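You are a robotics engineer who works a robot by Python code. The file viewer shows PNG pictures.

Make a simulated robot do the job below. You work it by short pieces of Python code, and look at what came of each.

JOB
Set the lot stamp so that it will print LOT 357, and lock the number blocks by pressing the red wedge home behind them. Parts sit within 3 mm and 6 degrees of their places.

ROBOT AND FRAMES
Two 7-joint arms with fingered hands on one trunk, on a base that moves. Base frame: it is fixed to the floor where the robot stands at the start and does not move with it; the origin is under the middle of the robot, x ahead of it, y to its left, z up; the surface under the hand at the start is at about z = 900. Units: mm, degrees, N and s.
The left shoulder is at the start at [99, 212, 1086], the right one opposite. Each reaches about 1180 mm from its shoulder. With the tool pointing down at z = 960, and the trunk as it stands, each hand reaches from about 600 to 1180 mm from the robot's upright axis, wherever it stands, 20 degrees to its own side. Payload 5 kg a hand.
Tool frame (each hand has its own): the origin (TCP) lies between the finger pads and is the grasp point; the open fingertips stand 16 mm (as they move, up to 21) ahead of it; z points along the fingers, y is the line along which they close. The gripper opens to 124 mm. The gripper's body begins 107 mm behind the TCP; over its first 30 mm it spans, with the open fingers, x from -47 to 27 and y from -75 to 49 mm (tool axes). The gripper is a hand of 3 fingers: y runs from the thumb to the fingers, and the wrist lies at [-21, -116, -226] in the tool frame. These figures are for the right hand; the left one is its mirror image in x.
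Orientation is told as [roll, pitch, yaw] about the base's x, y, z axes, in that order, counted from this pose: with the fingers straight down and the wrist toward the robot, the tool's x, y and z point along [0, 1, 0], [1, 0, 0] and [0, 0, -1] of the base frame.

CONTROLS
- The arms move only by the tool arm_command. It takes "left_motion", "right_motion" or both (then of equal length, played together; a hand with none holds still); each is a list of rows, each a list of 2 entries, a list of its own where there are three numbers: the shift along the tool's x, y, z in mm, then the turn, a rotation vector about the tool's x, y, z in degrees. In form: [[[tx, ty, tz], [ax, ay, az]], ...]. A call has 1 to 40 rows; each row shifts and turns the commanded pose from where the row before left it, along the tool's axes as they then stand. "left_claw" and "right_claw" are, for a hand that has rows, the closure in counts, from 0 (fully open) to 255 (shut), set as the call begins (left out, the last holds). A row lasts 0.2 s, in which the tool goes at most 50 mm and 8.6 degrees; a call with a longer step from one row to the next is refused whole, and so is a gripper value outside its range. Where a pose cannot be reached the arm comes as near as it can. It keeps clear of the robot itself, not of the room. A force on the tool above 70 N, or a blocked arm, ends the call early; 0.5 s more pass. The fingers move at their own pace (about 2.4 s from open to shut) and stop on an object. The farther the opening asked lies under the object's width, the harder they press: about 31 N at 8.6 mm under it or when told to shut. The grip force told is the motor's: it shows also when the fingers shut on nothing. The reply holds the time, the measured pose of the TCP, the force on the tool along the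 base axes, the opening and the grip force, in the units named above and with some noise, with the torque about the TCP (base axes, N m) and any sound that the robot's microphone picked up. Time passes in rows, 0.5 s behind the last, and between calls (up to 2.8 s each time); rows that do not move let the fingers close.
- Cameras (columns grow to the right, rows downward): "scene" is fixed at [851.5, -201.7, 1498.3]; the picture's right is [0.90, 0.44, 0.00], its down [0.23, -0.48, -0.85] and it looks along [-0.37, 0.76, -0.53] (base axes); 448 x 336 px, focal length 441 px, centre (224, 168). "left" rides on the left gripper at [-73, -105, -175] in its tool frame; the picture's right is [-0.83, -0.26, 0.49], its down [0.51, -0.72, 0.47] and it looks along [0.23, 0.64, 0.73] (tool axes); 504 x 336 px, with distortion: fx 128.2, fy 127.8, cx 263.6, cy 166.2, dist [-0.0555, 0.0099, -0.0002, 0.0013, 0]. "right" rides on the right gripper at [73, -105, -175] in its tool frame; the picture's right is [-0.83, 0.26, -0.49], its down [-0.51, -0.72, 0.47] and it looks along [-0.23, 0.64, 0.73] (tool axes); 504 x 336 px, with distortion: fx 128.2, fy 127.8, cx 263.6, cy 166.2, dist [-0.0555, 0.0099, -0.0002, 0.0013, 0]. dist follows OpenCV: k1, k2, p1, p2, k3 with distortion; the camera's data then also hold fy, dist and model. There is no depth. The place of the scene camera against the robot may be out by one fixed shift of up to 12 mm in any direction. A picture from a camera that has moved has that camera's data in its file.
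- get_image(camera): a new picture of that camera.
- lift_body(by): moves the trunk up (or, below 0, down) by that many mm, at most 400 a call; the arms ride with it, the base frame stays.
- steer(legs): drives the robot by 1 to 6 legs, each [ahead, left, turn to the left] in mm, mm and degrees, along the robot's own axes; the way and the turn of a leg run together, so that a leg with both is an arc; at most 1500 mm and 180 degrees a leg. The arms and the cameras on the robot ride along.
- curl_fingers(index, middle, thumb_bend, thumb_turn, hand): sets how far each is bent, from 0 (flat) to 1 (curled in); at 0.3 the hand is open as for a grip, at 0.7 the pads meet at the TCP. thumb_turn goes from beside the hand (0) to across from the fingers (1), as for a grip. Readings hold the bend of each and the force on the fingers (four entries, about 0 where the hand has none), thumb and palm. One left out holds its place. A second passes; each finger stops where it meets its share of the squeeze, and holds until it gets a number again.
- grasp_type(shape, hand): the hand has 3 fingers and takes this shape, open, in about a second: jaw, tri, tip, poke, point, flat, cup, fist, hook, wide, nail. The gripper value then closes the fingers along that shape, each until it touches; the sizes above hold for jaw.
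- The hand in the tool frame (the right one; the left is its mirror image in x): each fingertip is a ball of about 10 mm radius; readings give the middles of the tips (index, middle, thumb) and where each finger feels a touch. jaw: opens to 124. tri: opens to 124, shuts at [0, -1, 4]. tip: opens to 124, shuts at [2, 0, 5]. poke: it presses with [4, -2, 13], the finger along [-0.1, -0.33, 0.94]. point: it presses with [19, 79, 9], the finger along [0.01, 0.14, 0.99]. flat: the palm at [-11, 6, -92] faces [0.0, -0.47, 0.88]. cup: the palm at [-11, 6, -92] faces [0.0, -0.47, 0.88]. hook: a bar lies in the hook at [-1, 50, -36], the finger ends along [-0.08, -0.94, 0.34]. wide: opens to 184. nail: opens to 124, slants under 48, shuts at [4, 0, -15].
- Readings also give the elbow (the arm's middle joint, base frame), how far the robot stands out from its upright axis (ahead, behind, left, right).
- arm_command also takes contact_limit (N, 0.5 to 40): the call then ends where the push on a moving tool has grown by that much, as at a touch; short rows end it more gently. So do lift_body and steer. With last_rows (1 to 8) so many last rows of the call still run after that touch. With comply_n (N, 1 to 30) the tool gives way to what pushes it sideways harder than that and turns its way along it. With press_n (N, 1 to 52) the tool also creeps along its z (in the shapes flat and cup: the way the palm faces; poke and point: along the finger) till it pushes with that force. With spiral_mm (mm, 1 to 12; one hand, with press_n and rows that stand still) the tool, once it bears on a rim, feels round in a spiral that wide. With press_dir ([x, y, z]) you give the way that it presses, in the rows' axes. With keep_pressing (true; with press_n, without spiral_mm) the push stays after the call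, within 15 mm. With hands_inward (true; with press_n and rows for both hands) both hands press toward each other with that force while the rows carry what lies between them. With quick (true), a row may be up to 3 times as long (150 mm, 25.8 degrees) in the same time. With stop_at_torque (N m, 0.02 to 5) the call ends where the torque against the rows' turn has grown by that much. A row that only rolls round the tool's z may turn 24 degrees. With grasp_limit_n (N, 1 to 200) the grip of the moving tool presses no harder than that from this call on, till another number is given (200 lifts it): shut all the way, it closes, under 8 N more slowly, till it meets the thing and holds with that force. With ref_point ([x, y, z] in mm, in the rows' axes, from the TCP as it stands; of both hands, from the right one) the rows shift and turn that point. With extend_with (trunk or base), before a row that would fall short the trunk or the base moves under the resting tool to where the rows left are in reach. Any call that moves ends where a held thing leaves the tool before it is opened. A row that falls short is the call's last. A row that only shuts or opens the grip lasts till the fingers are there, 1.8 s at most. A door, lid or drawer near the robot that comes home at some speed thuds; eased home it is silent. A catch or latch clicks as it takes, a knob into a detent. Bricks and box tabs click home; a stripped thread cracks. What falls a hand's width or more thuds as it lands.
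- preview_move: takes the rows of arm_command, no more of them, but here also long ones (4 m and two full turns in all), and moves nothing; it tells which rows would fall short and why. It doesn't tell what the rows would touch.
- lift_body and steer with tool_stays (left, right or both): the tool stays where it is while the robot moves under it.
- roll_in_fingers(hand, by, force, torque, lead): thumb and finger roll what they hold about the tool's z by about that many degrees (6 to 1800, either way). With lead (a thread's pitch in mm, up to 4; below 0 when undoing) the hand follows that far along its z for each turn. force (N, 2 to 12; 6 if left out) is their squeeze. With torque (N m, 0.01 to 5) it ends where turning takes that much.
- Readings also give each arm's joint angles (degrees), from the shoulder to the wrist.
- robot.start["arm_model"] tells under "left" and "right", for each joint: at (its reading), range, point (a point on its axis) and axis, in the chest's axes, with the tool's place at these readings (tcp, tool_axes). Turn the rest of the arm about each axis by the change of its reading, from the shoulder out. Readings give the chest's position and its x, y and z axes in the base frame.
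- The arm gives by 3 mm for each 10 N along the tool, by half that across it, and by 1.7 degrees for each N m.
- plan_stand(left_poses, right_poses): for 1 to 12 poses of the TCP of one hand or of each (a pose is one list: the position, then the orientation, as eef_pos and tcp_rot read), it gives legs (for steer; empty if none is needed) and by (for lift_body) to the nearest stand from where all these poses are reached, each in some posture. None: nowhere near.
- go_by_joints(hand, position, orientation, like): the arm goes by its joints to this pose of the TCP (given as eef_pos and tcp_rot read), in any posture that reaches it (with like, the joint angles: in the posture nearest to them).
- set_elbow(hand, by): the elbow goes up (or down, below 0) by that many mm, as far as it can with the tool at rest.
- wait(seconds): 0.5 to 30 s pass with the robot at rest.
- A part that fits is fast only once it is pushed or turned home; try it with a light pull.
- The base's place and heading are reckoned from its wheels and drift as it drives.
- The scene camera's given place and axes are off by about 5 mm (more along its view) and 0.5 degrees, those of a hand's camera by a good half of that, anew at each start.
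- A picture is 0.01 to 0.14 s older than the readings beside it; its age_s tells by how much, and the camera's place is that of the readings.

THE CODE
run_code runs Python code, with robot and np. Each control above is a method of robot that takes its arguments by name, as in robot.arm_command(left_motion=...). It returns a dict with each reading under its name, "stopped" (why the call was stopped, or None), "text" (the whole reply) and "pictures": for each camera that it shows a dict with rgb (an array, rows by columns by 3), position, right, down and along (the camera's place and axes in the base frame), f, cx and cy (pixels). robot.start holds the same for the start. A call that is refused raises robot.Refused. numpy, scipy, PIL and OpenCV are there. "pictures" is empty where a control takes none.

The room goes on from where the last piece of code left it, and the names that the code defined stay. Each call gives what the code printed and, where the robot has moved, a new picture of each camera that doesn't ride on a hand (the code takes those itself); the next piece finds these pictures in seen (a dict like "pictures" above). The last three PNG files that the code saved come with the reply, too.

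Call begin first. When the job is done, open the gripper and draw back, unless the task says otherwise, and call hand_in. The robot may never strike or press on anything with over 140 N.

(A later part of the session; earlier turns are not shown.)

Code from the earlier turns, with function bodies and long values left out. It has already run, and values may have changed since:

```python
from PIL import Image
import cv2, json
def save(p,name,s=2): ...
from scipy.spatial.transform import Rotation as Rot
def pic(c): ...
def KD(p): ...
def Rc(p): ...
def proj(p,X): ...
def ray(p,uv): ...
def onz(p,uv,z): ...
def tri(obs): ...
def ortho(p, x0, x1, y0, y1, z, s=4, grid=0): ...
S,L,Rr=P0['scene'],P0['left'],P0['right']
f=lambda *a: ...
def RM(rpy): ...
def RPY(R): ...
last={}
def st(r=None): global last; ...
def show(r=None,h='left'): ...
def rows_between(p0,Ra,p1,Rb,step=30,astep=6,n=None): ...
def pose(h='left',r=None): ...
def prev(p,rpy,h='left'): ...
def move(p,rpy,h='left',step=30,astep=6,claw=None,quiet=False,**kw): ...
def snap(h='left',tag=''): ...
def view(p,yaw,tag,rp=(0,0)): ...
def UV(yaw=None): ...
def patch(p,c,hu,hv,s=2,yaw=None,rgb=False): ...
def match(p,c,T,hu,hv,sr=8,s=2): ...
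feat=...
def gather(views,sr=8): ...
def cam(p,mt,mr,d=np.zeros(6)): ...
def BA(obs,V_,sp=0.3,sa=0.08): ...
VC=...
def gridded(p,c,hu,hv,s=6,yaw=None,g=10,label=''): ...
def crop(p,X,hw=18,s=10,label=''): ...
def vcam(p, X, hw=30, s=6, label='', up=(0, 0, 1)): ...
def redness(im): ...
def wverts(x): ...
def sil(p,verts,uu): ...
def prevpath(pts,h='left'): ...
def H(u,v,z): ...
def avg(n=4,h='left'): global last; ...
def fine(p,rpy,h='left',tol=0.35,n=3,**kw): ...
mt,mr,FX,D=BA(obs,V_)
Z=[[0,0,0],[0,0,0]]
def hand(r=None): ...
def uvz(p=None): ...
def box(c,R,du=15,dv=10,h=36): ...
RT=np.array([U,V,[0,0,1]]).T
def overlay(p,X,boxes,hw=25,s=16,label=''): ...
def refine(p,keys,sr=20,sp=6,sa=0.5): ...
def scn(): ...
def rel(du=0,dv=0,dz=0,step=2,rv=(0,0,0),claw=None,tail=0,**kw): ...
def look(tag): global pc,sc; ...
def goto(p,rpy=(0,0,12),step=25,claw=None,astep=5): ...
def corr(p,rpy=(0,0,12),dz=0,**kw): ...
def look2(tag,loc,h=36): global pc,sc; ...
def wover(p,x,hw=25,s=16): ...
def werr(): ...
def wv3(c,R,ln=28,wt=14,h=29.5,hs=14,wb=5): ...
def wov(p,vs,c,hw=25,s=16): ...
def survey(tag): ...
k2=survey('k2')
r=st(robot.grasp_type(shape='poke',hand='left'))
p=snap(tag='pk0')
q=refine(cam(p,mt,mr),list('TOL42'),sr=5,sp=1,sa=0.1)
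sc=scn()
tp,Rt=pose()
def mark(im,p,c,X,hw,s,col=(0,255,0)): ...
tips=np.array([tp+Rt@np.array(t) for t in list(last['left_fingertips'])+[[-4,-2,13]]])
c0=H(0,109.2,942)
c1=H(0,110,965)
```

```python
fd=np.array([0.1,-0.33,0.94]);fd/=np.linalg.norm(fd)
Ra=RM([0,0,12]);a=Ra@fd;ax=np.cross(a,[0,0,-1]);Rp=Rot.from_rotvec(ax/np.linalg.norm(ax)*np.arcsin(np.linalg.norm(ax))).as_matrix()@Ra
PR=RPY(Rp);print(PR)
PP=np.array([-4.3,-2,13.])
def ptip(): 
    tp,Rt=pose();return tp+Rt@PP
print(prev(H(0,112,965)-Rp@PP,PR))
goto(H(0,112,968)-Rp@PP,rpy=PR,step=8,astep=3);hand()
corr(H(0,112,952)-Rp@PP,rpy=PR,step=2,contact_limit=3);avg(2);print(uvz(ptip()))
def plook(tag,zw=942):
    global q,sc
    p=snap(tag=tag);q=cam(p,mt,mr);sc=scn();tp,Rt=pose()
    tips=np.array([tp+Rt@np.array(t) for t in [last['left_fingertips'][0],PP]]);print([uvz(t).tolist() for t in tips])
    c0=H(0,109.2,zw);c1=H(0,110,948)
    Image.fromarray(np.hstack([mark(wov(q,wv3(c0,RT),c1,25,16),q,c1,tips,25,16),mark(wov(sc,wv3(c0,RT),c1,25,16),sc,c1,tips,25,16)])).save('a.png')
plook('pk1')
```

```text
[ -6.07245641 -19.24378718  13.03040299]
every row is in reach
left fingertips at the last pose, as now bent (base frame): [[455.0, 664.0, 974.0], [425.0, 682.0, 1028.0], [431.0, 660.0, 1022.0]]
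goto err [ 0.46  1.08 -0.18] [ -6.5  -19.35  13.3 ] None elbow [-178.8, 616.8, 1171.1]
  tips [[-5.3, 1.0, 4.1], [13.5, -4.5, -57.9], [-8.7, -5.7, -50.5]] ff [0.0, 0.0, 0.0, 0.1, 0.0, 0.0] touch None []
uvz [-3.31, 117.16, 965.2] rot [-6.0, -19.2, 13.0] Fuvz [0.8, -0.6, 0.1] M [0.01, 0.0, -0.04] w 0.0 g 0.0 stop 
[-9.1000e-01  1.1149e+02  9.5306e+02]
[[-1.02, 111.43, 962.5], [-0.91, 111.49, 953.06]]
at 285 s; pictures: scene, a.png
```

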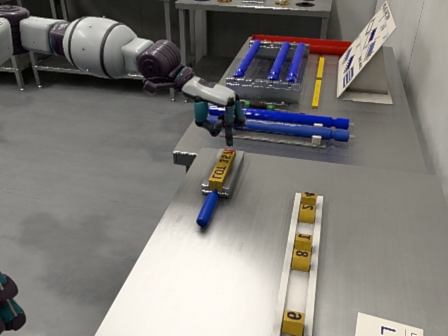

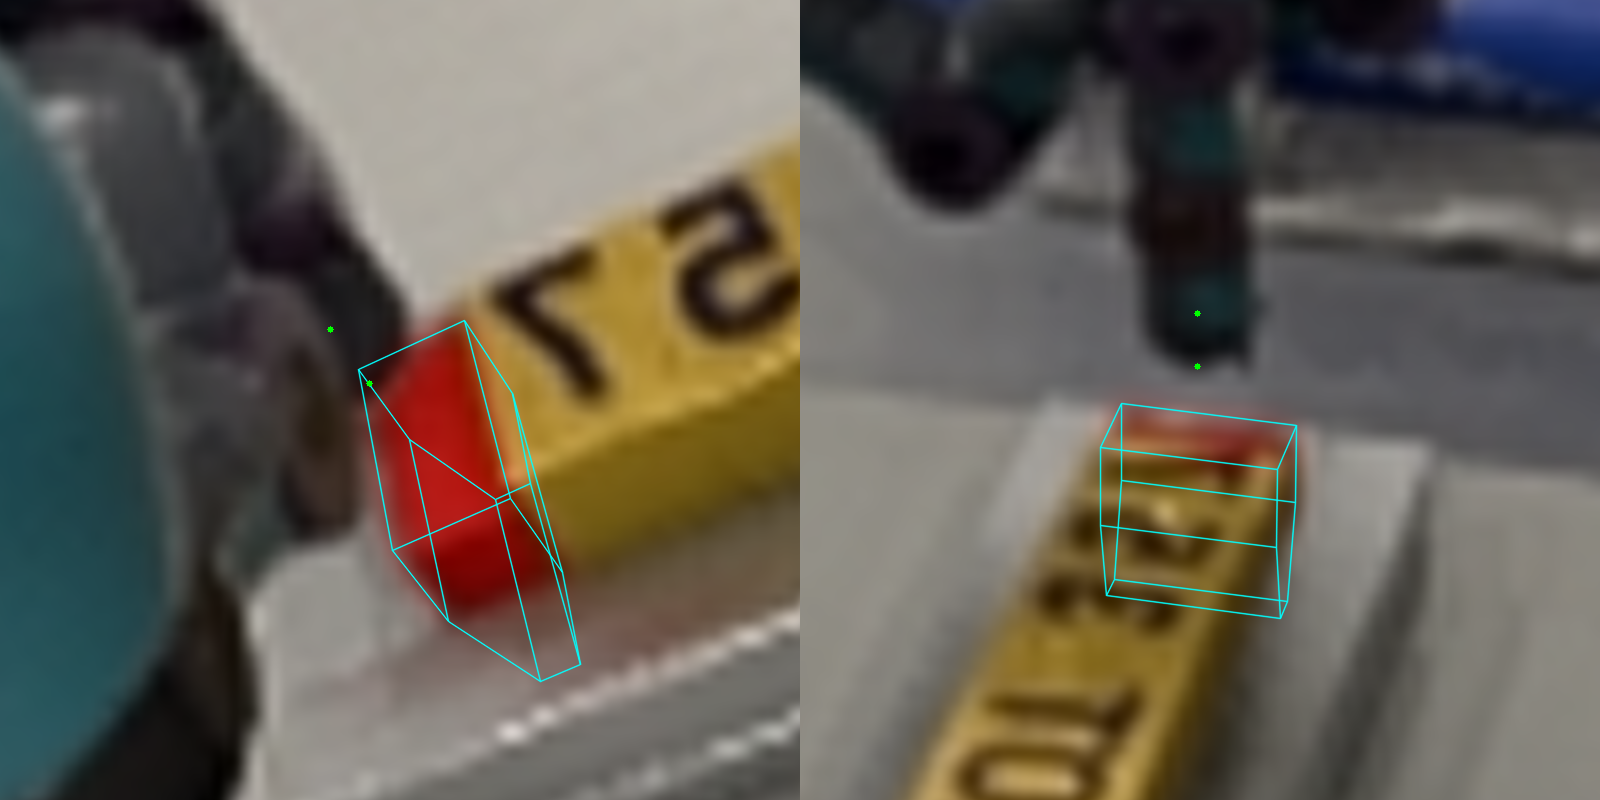

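```python
def plog(r):
    tp,Rt=pose();t=r.get('left_touch')
    tt=uvz(tp+Rt@np.array(t[0])).tolist() if t and t[0] is not None else None
    known=('time_s','left_','right_','trunk','robot','stands','chest','left joints')
    print('   tip',uvz(tp+Rt@np.array(r['left_fingertips'][0])).tolist(),'touch',tt,'ff',r['left_finger forces'][0],[l for l in r['text'].split('\n') if not l.startswith(known)])
r=rel(dv=0.3,dz=-15,step=0.7,contact_limit=3);plog(r)
for i in range(4):
    r=rel(dz=-1.0,step=0.5,tail=2);plog(r)
    if r['left_wrist_force'][2]>22: break
plook('pk2')
```

```text
uvz [-2.11, 118.03, 950.8] rot [-6.0, -19.2, 13.0] Fuvz [0.6, 0.3, 0.8] M [-0.02, 0.0, -0.02] w 0.0 g 0.1 stop 
   tip [0.1, 112.37, 947.8] touch [-0.07, 113.65, 939.41] ff 1.1 []
uvz [-2.68, 117.74, 950.3] rot [-6.0, -19.2, 13.0] Fuvz [-1.0, 0.2, 2.3] M [0.0, -0.02, -0.03] w 0.0 g 0.1 stop 
   tip [0.4, 114.02, 947.72] touch [0.11, 113.34, 938.86] ff 2.5 []
uvz [-3.05, 117.92, 952.6] rot [-6.0, -19.4, 13.2] Fuvz [0.2, 0.6, 6.5] M [-0.01, -0.07, 0.01] w 0.0 g 0.0 stop 
   tip [0.43, 113.99, 949.87] touch [8.16, 113.79, 940.9] ff 6.8 ['heard: snap']
uvz [-3.36, 117.89, 952.1] rot [-6.1, -19.5, 13.1] Fuvz [1.3, 1.0, 7.8] M [0.01, -0.06, 0.05] w 0.0 g 0.1 stop 
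   tip [-0.29, 114.14, 949.33] touch [6.25, 113.83, 941.34] ff 8.0 []
uvz [-2.55, 118.33, 949.2] rot [-6.1, -19.6, 13.2] Fuvz [2.4, 1.0, 9.4] M [0.0, -0.06, -0.01] w 0.0 g 0.0 stop 
   tip [-0.5, 114.53, 945.75] touch [5.16, 114.22, 938.52] ff 9.5 []
[[-0.5, 114.53, 945.75], [-0.14, 112.72, 936.78]]
at 294 s; pictures: scene, a.png
```

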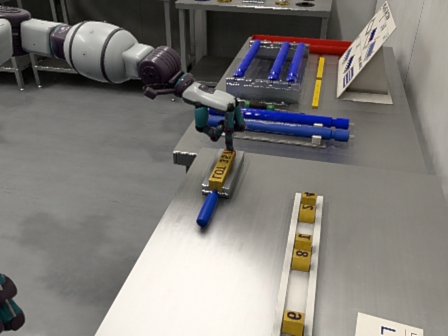

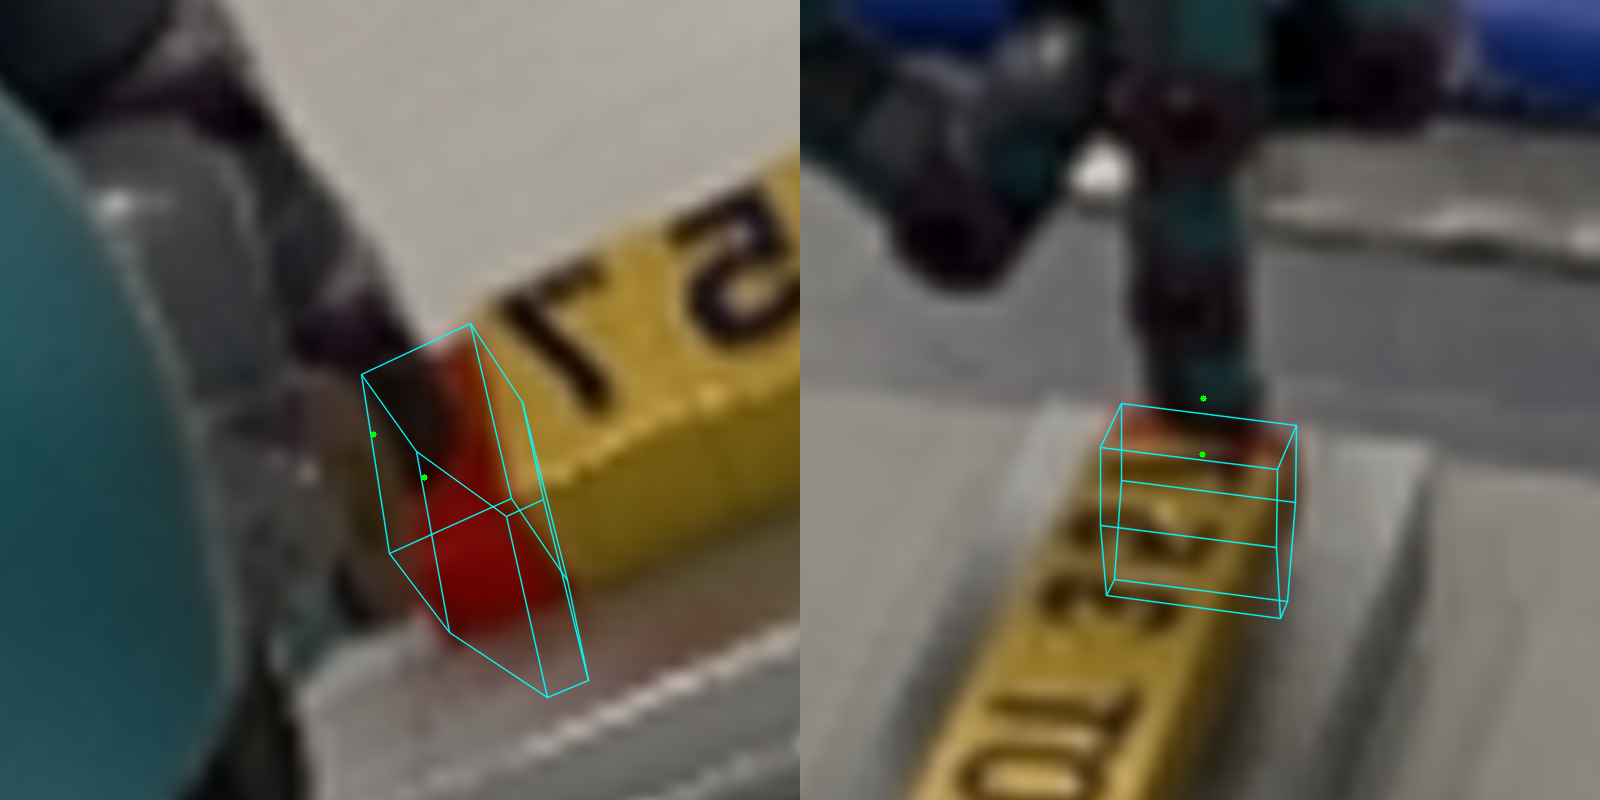

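```python
for i in range(5):
    r=rel(dz=-1.0,step=0.5,tail=2);plog(r)
    if r['left_wrist_force'][2]>18: break
plook('pk3',940)
r=rel(dz=10,step=1.5);plog(r)
r=rel(dz=40,step=6);plog(r)
```

```text
uvz [-2.99, 118.22, 951.5] rot [-6.1, -19.7, 13.1] Fuvz [0.7, 2.4, 12.7] M [-0.01, -0.11, 0.01] w 0.0 g 0.0 stop 
   tip [-0.93, 114.42, 948.05] touch [5.84, 114.1, 941.02] ff 12.5 []
uvz [-3.32, 118.08, 951.3] rot [-6.1, -19.7, 13.1] Fuvz [2.5, 2.3, 14.9] M [0.04, -0.18, 0.06] w 0.0 g 0.1 stop 
   tip [0.35, 113.84, 948.69] touch [6.11, 113.92, 939.44] ff 14.9 []
uvz [-2.79, 118.17, 951.5] rot [-6.1, -19.8, 13.1] Fuvz [3.1, 2.5, 16.2] M [0.03, -0.2, 0.03] w 0.0 g 0.2 stop 
   tip [-0.88, 114.56, 947.87] touch [6.63, 112.95, 940.08] ff 16.6 []
uvz [-2.77, 118.27, 951.5] rot [-6.2, -20.0, 13.2] Fuvz [2.0, 1.3, 18.4] M [-0.03, -0.19, 0.02] w 0.0 g 0.1 stop 
   tip [-0.85, 114.65, 947.89] touch [6.77, 113.94, 940.16] ff 18.4 []
[[-0.85, 114.65, 947.89], [-0.27, 112.64, 939.11]]
uvz [-2.72, 117.55, 952.0] rot [-6.1, -19.2, 13.2] Fuvz [0.5, -0.2, 2.4] M [-0.03, -0.01, -0.04] w 0.0 g 0.1 stop 
   tip [-6.17, 111.38, 949.21] touch [-0.96, 113.24, 940.51] ff 1.3 []
uvz [-2.55, 117.41, 993.6] rot [-6.0, -19.2, 13.1] Fuvz [-0.8, -0.1, 0.6] M [0.01, -0.03, -0.02] w 0.0 g 0.0 stop 
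   tip [-0.08, 112.55, 991.67] touch None ff 0.0 []
at 302 s; pictures: scene, a.png
```

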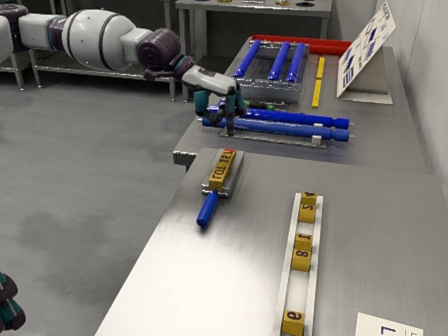

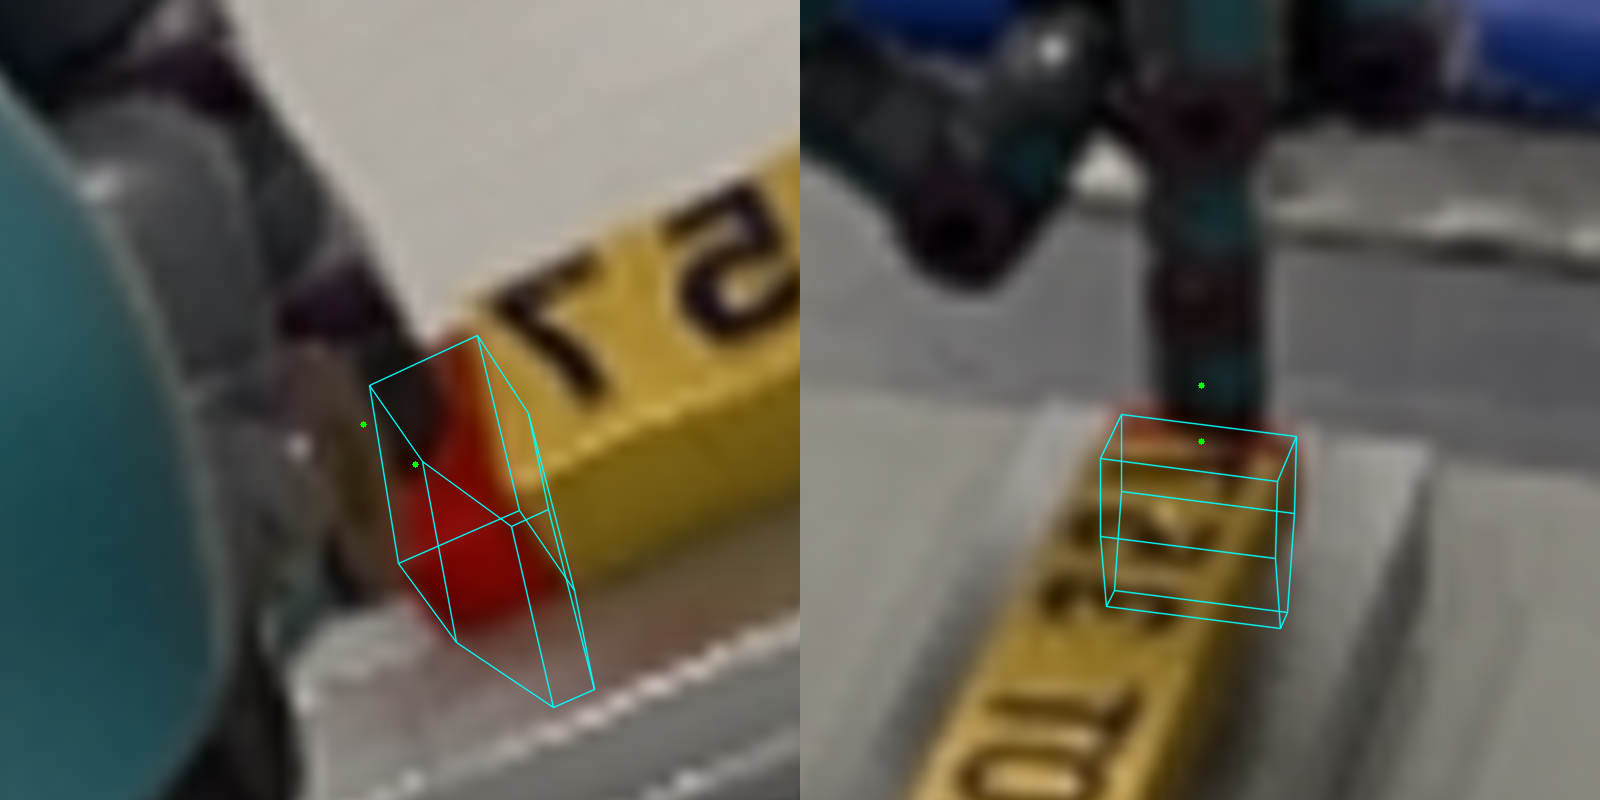

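```python
goto(H(0,117,1015),step=8,astep=3)
r=st(robot.grasp_type(shape='tip',hand='left'))
r=st(robot.arm_command(left_motion=[Z]*4,left_claw=160))
k3=survey('k3');sc=scn()
c0=H(0,109.2,941)
Image.fromarray(np.hstack([gridded(k[1],H(0,100,941),30,30,12,label=l) for k,l in((k2,'before'),(k3,'after'))])).save('a.png')
im=patch(k3[0],H(0,55,945.7),35,95,6,rgb=True)
Image.fromarray(np.vstack([im,im[:,::-1]])).save('b.png')
```

```text
goto err [-0.1   0.14 -0.25] [ 0.   0.1 12. ] None elbow [-107.4, 654.7, 1213.4]
goto err [ 1.2   0.72 -1.25] [-0.1 -0.1 11.8] None elbow [-7.5, 681.5, 1208.3]
['T', 'O', 'L', '4', '2'] [ 0.09 -0.59  0.06 -0.02  0.01  0.  ] [ 0.05 -0.07 -0.04 -0.02  0.03  0.04 -0.06  0.06  0.04 -0.01]
goto err [-0.12 -0.58  1.9 ] [-0.1 -0.1 11.8] None elbow [-105.4, 656.1, 1213.4]
['T', 'O', 'L', '4', '2'] [-0.28  0.09 -0.45  0.01  0.03 -0.01] [-0.02 -0.03  0.03  0.02 -0.03  0.03  0.09  0.07 -0.03 -0.03]
at 317 s; pictures: scene, a.png, b.png
```

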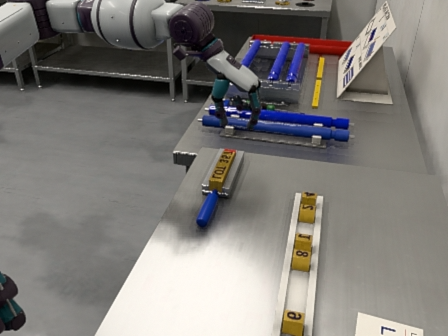

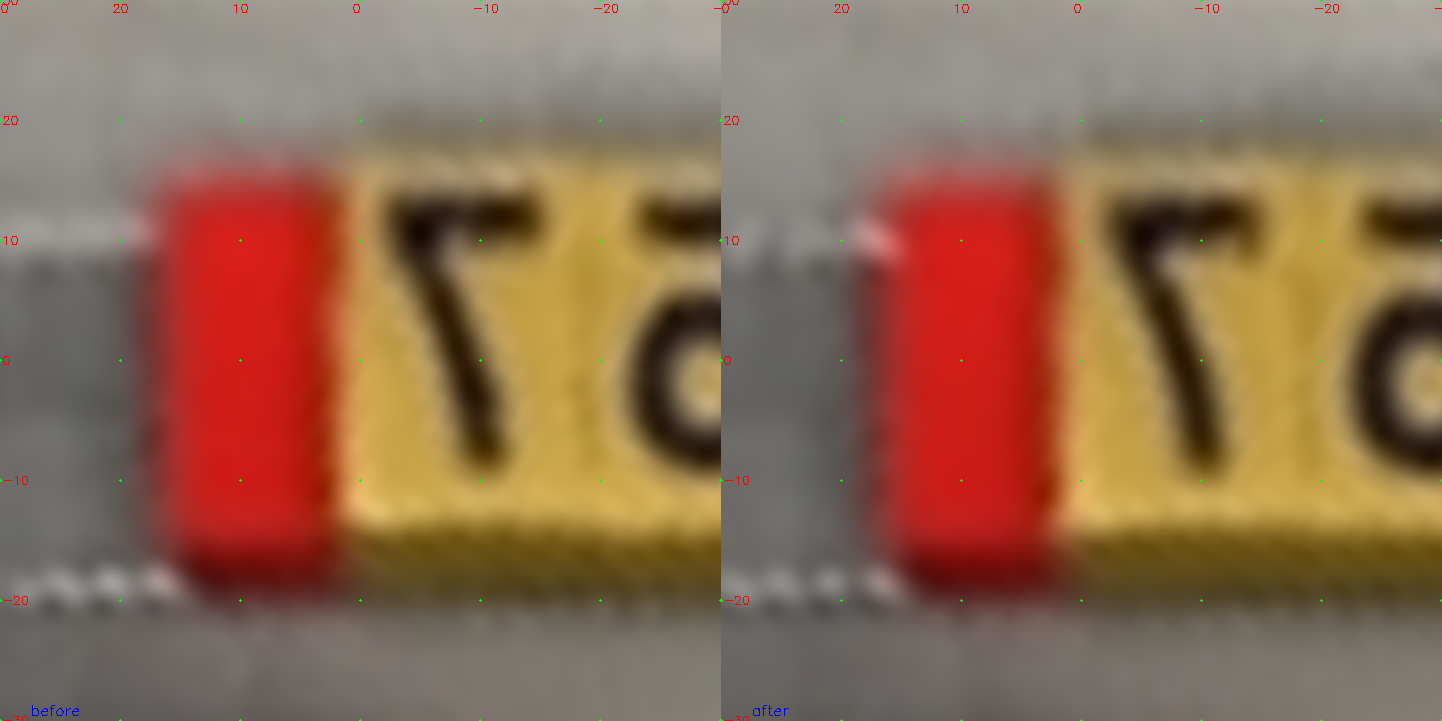

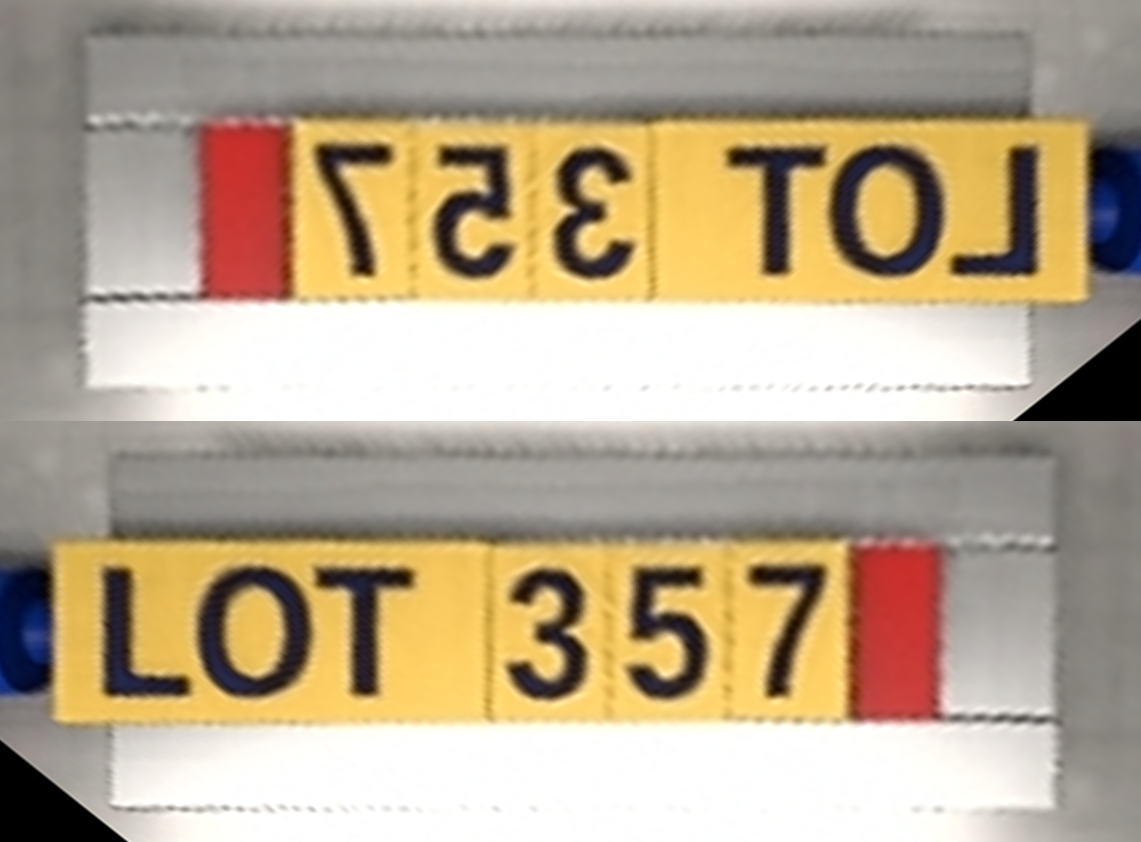

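```python
goto(np.array([548,593,1150.]),rpy=(0,0,0),step=20)
r=st(robot.grasp_type(shape='jaw',hand='left'))
r=st(robot.arm_command(left_motion=[Z]*4,left_claw=0));avg(2);show()
p=snap(tag='end');q=cam(p,mt,mr);sc=scn();save(p,'a.png',2)
for k in list('42186TOL'):
    t=feat[k][0];X,s_=match(sc,FX[k],cv2.GaussianBlur(patch(VC[t],FX[k],12,8),(0,0),1.5),12,8,6)
    print(k,None if X is None else np.round(RT.T@(X-FX[k]),1)[:2],round(float(s_),2))
Image.fromarray(np.hstack([S['rgb'],sc['rgb']])).resize((1792,672),Image.LANCZOS).save('b.png')
```

```text
goto err [ 0.23 -1.33 -2.5 ] [ 0.4 -0.1  0.3] None elbow [26.0, 687.3, 1215.8]
t 324.4 stop None pos [ 548.3   591.85 1147.5 ] rot [ 0.4 -0.1  0.3] F [-0.3  -0.45 -0.7 ] M [0.02, 0.03, -0.02] w 121.9 g 0.1
4 [-0.   0.2] 0.85
2 [-0.1 -0.3] 0.89
1 [ 0. -0.] 0.93
8 [ 0.1 -0.2] 0.95
6 [0. 0.] 0.98
T [-0.4  0.1] 0.89
O [-0.1  0.2] 0.9
L [0. 0.] 0.9
at 324 s; pictures: scene, a.png, b.png
```

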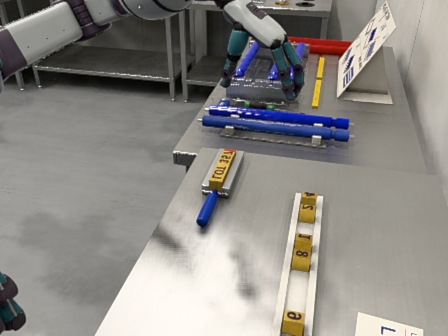

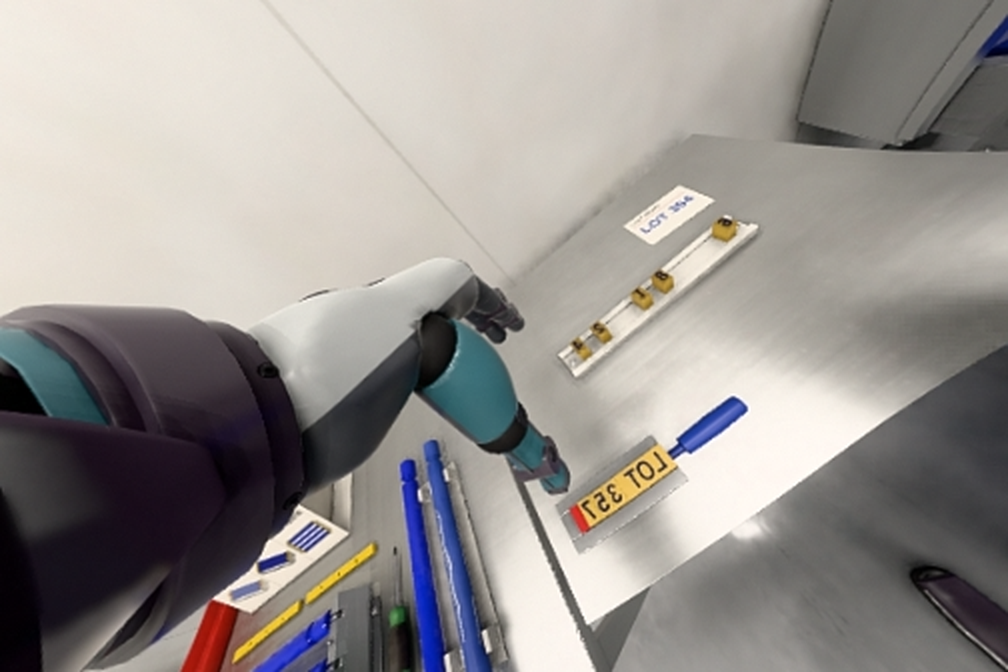

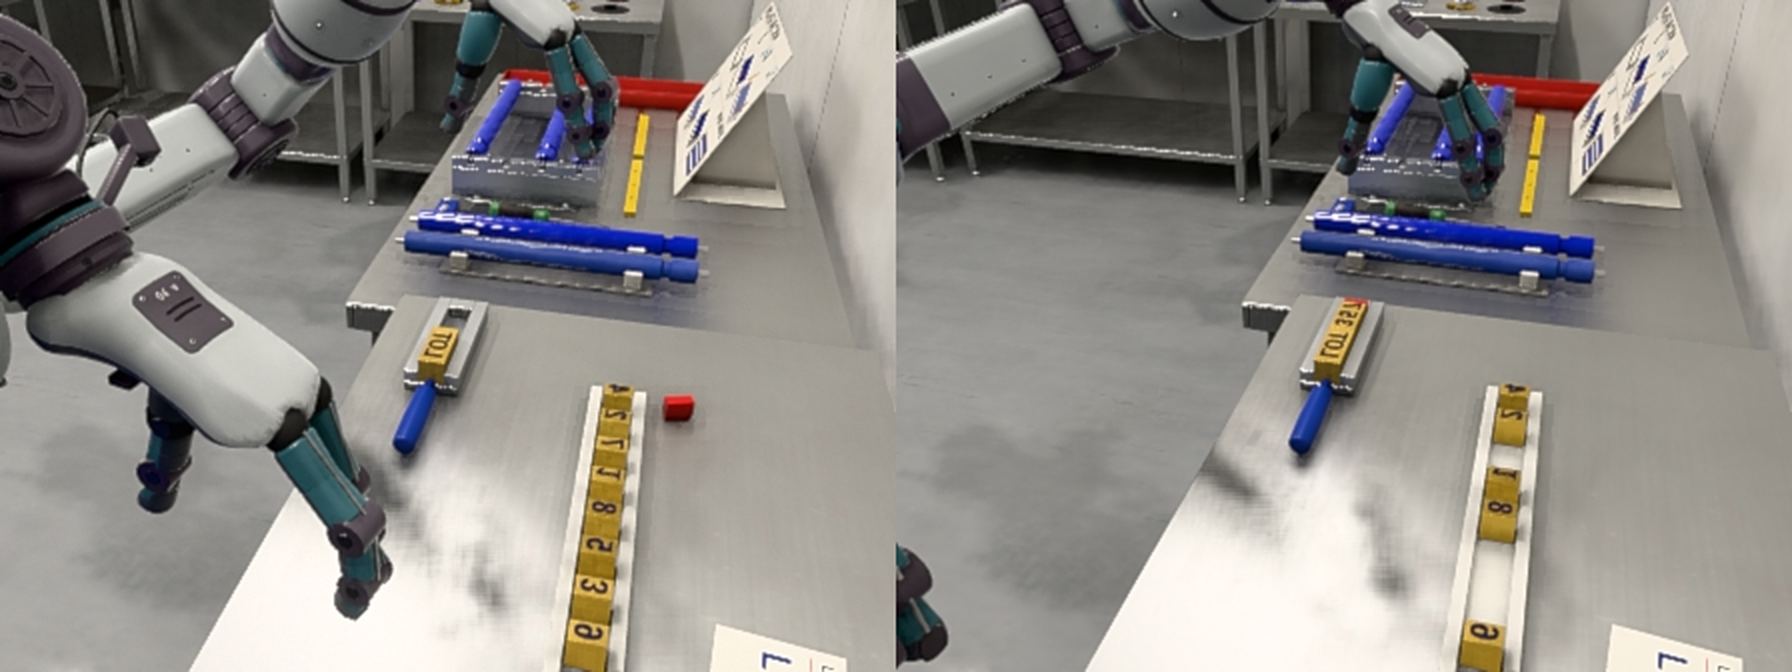

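Request:
hand_in()

```text
Handed in.
```

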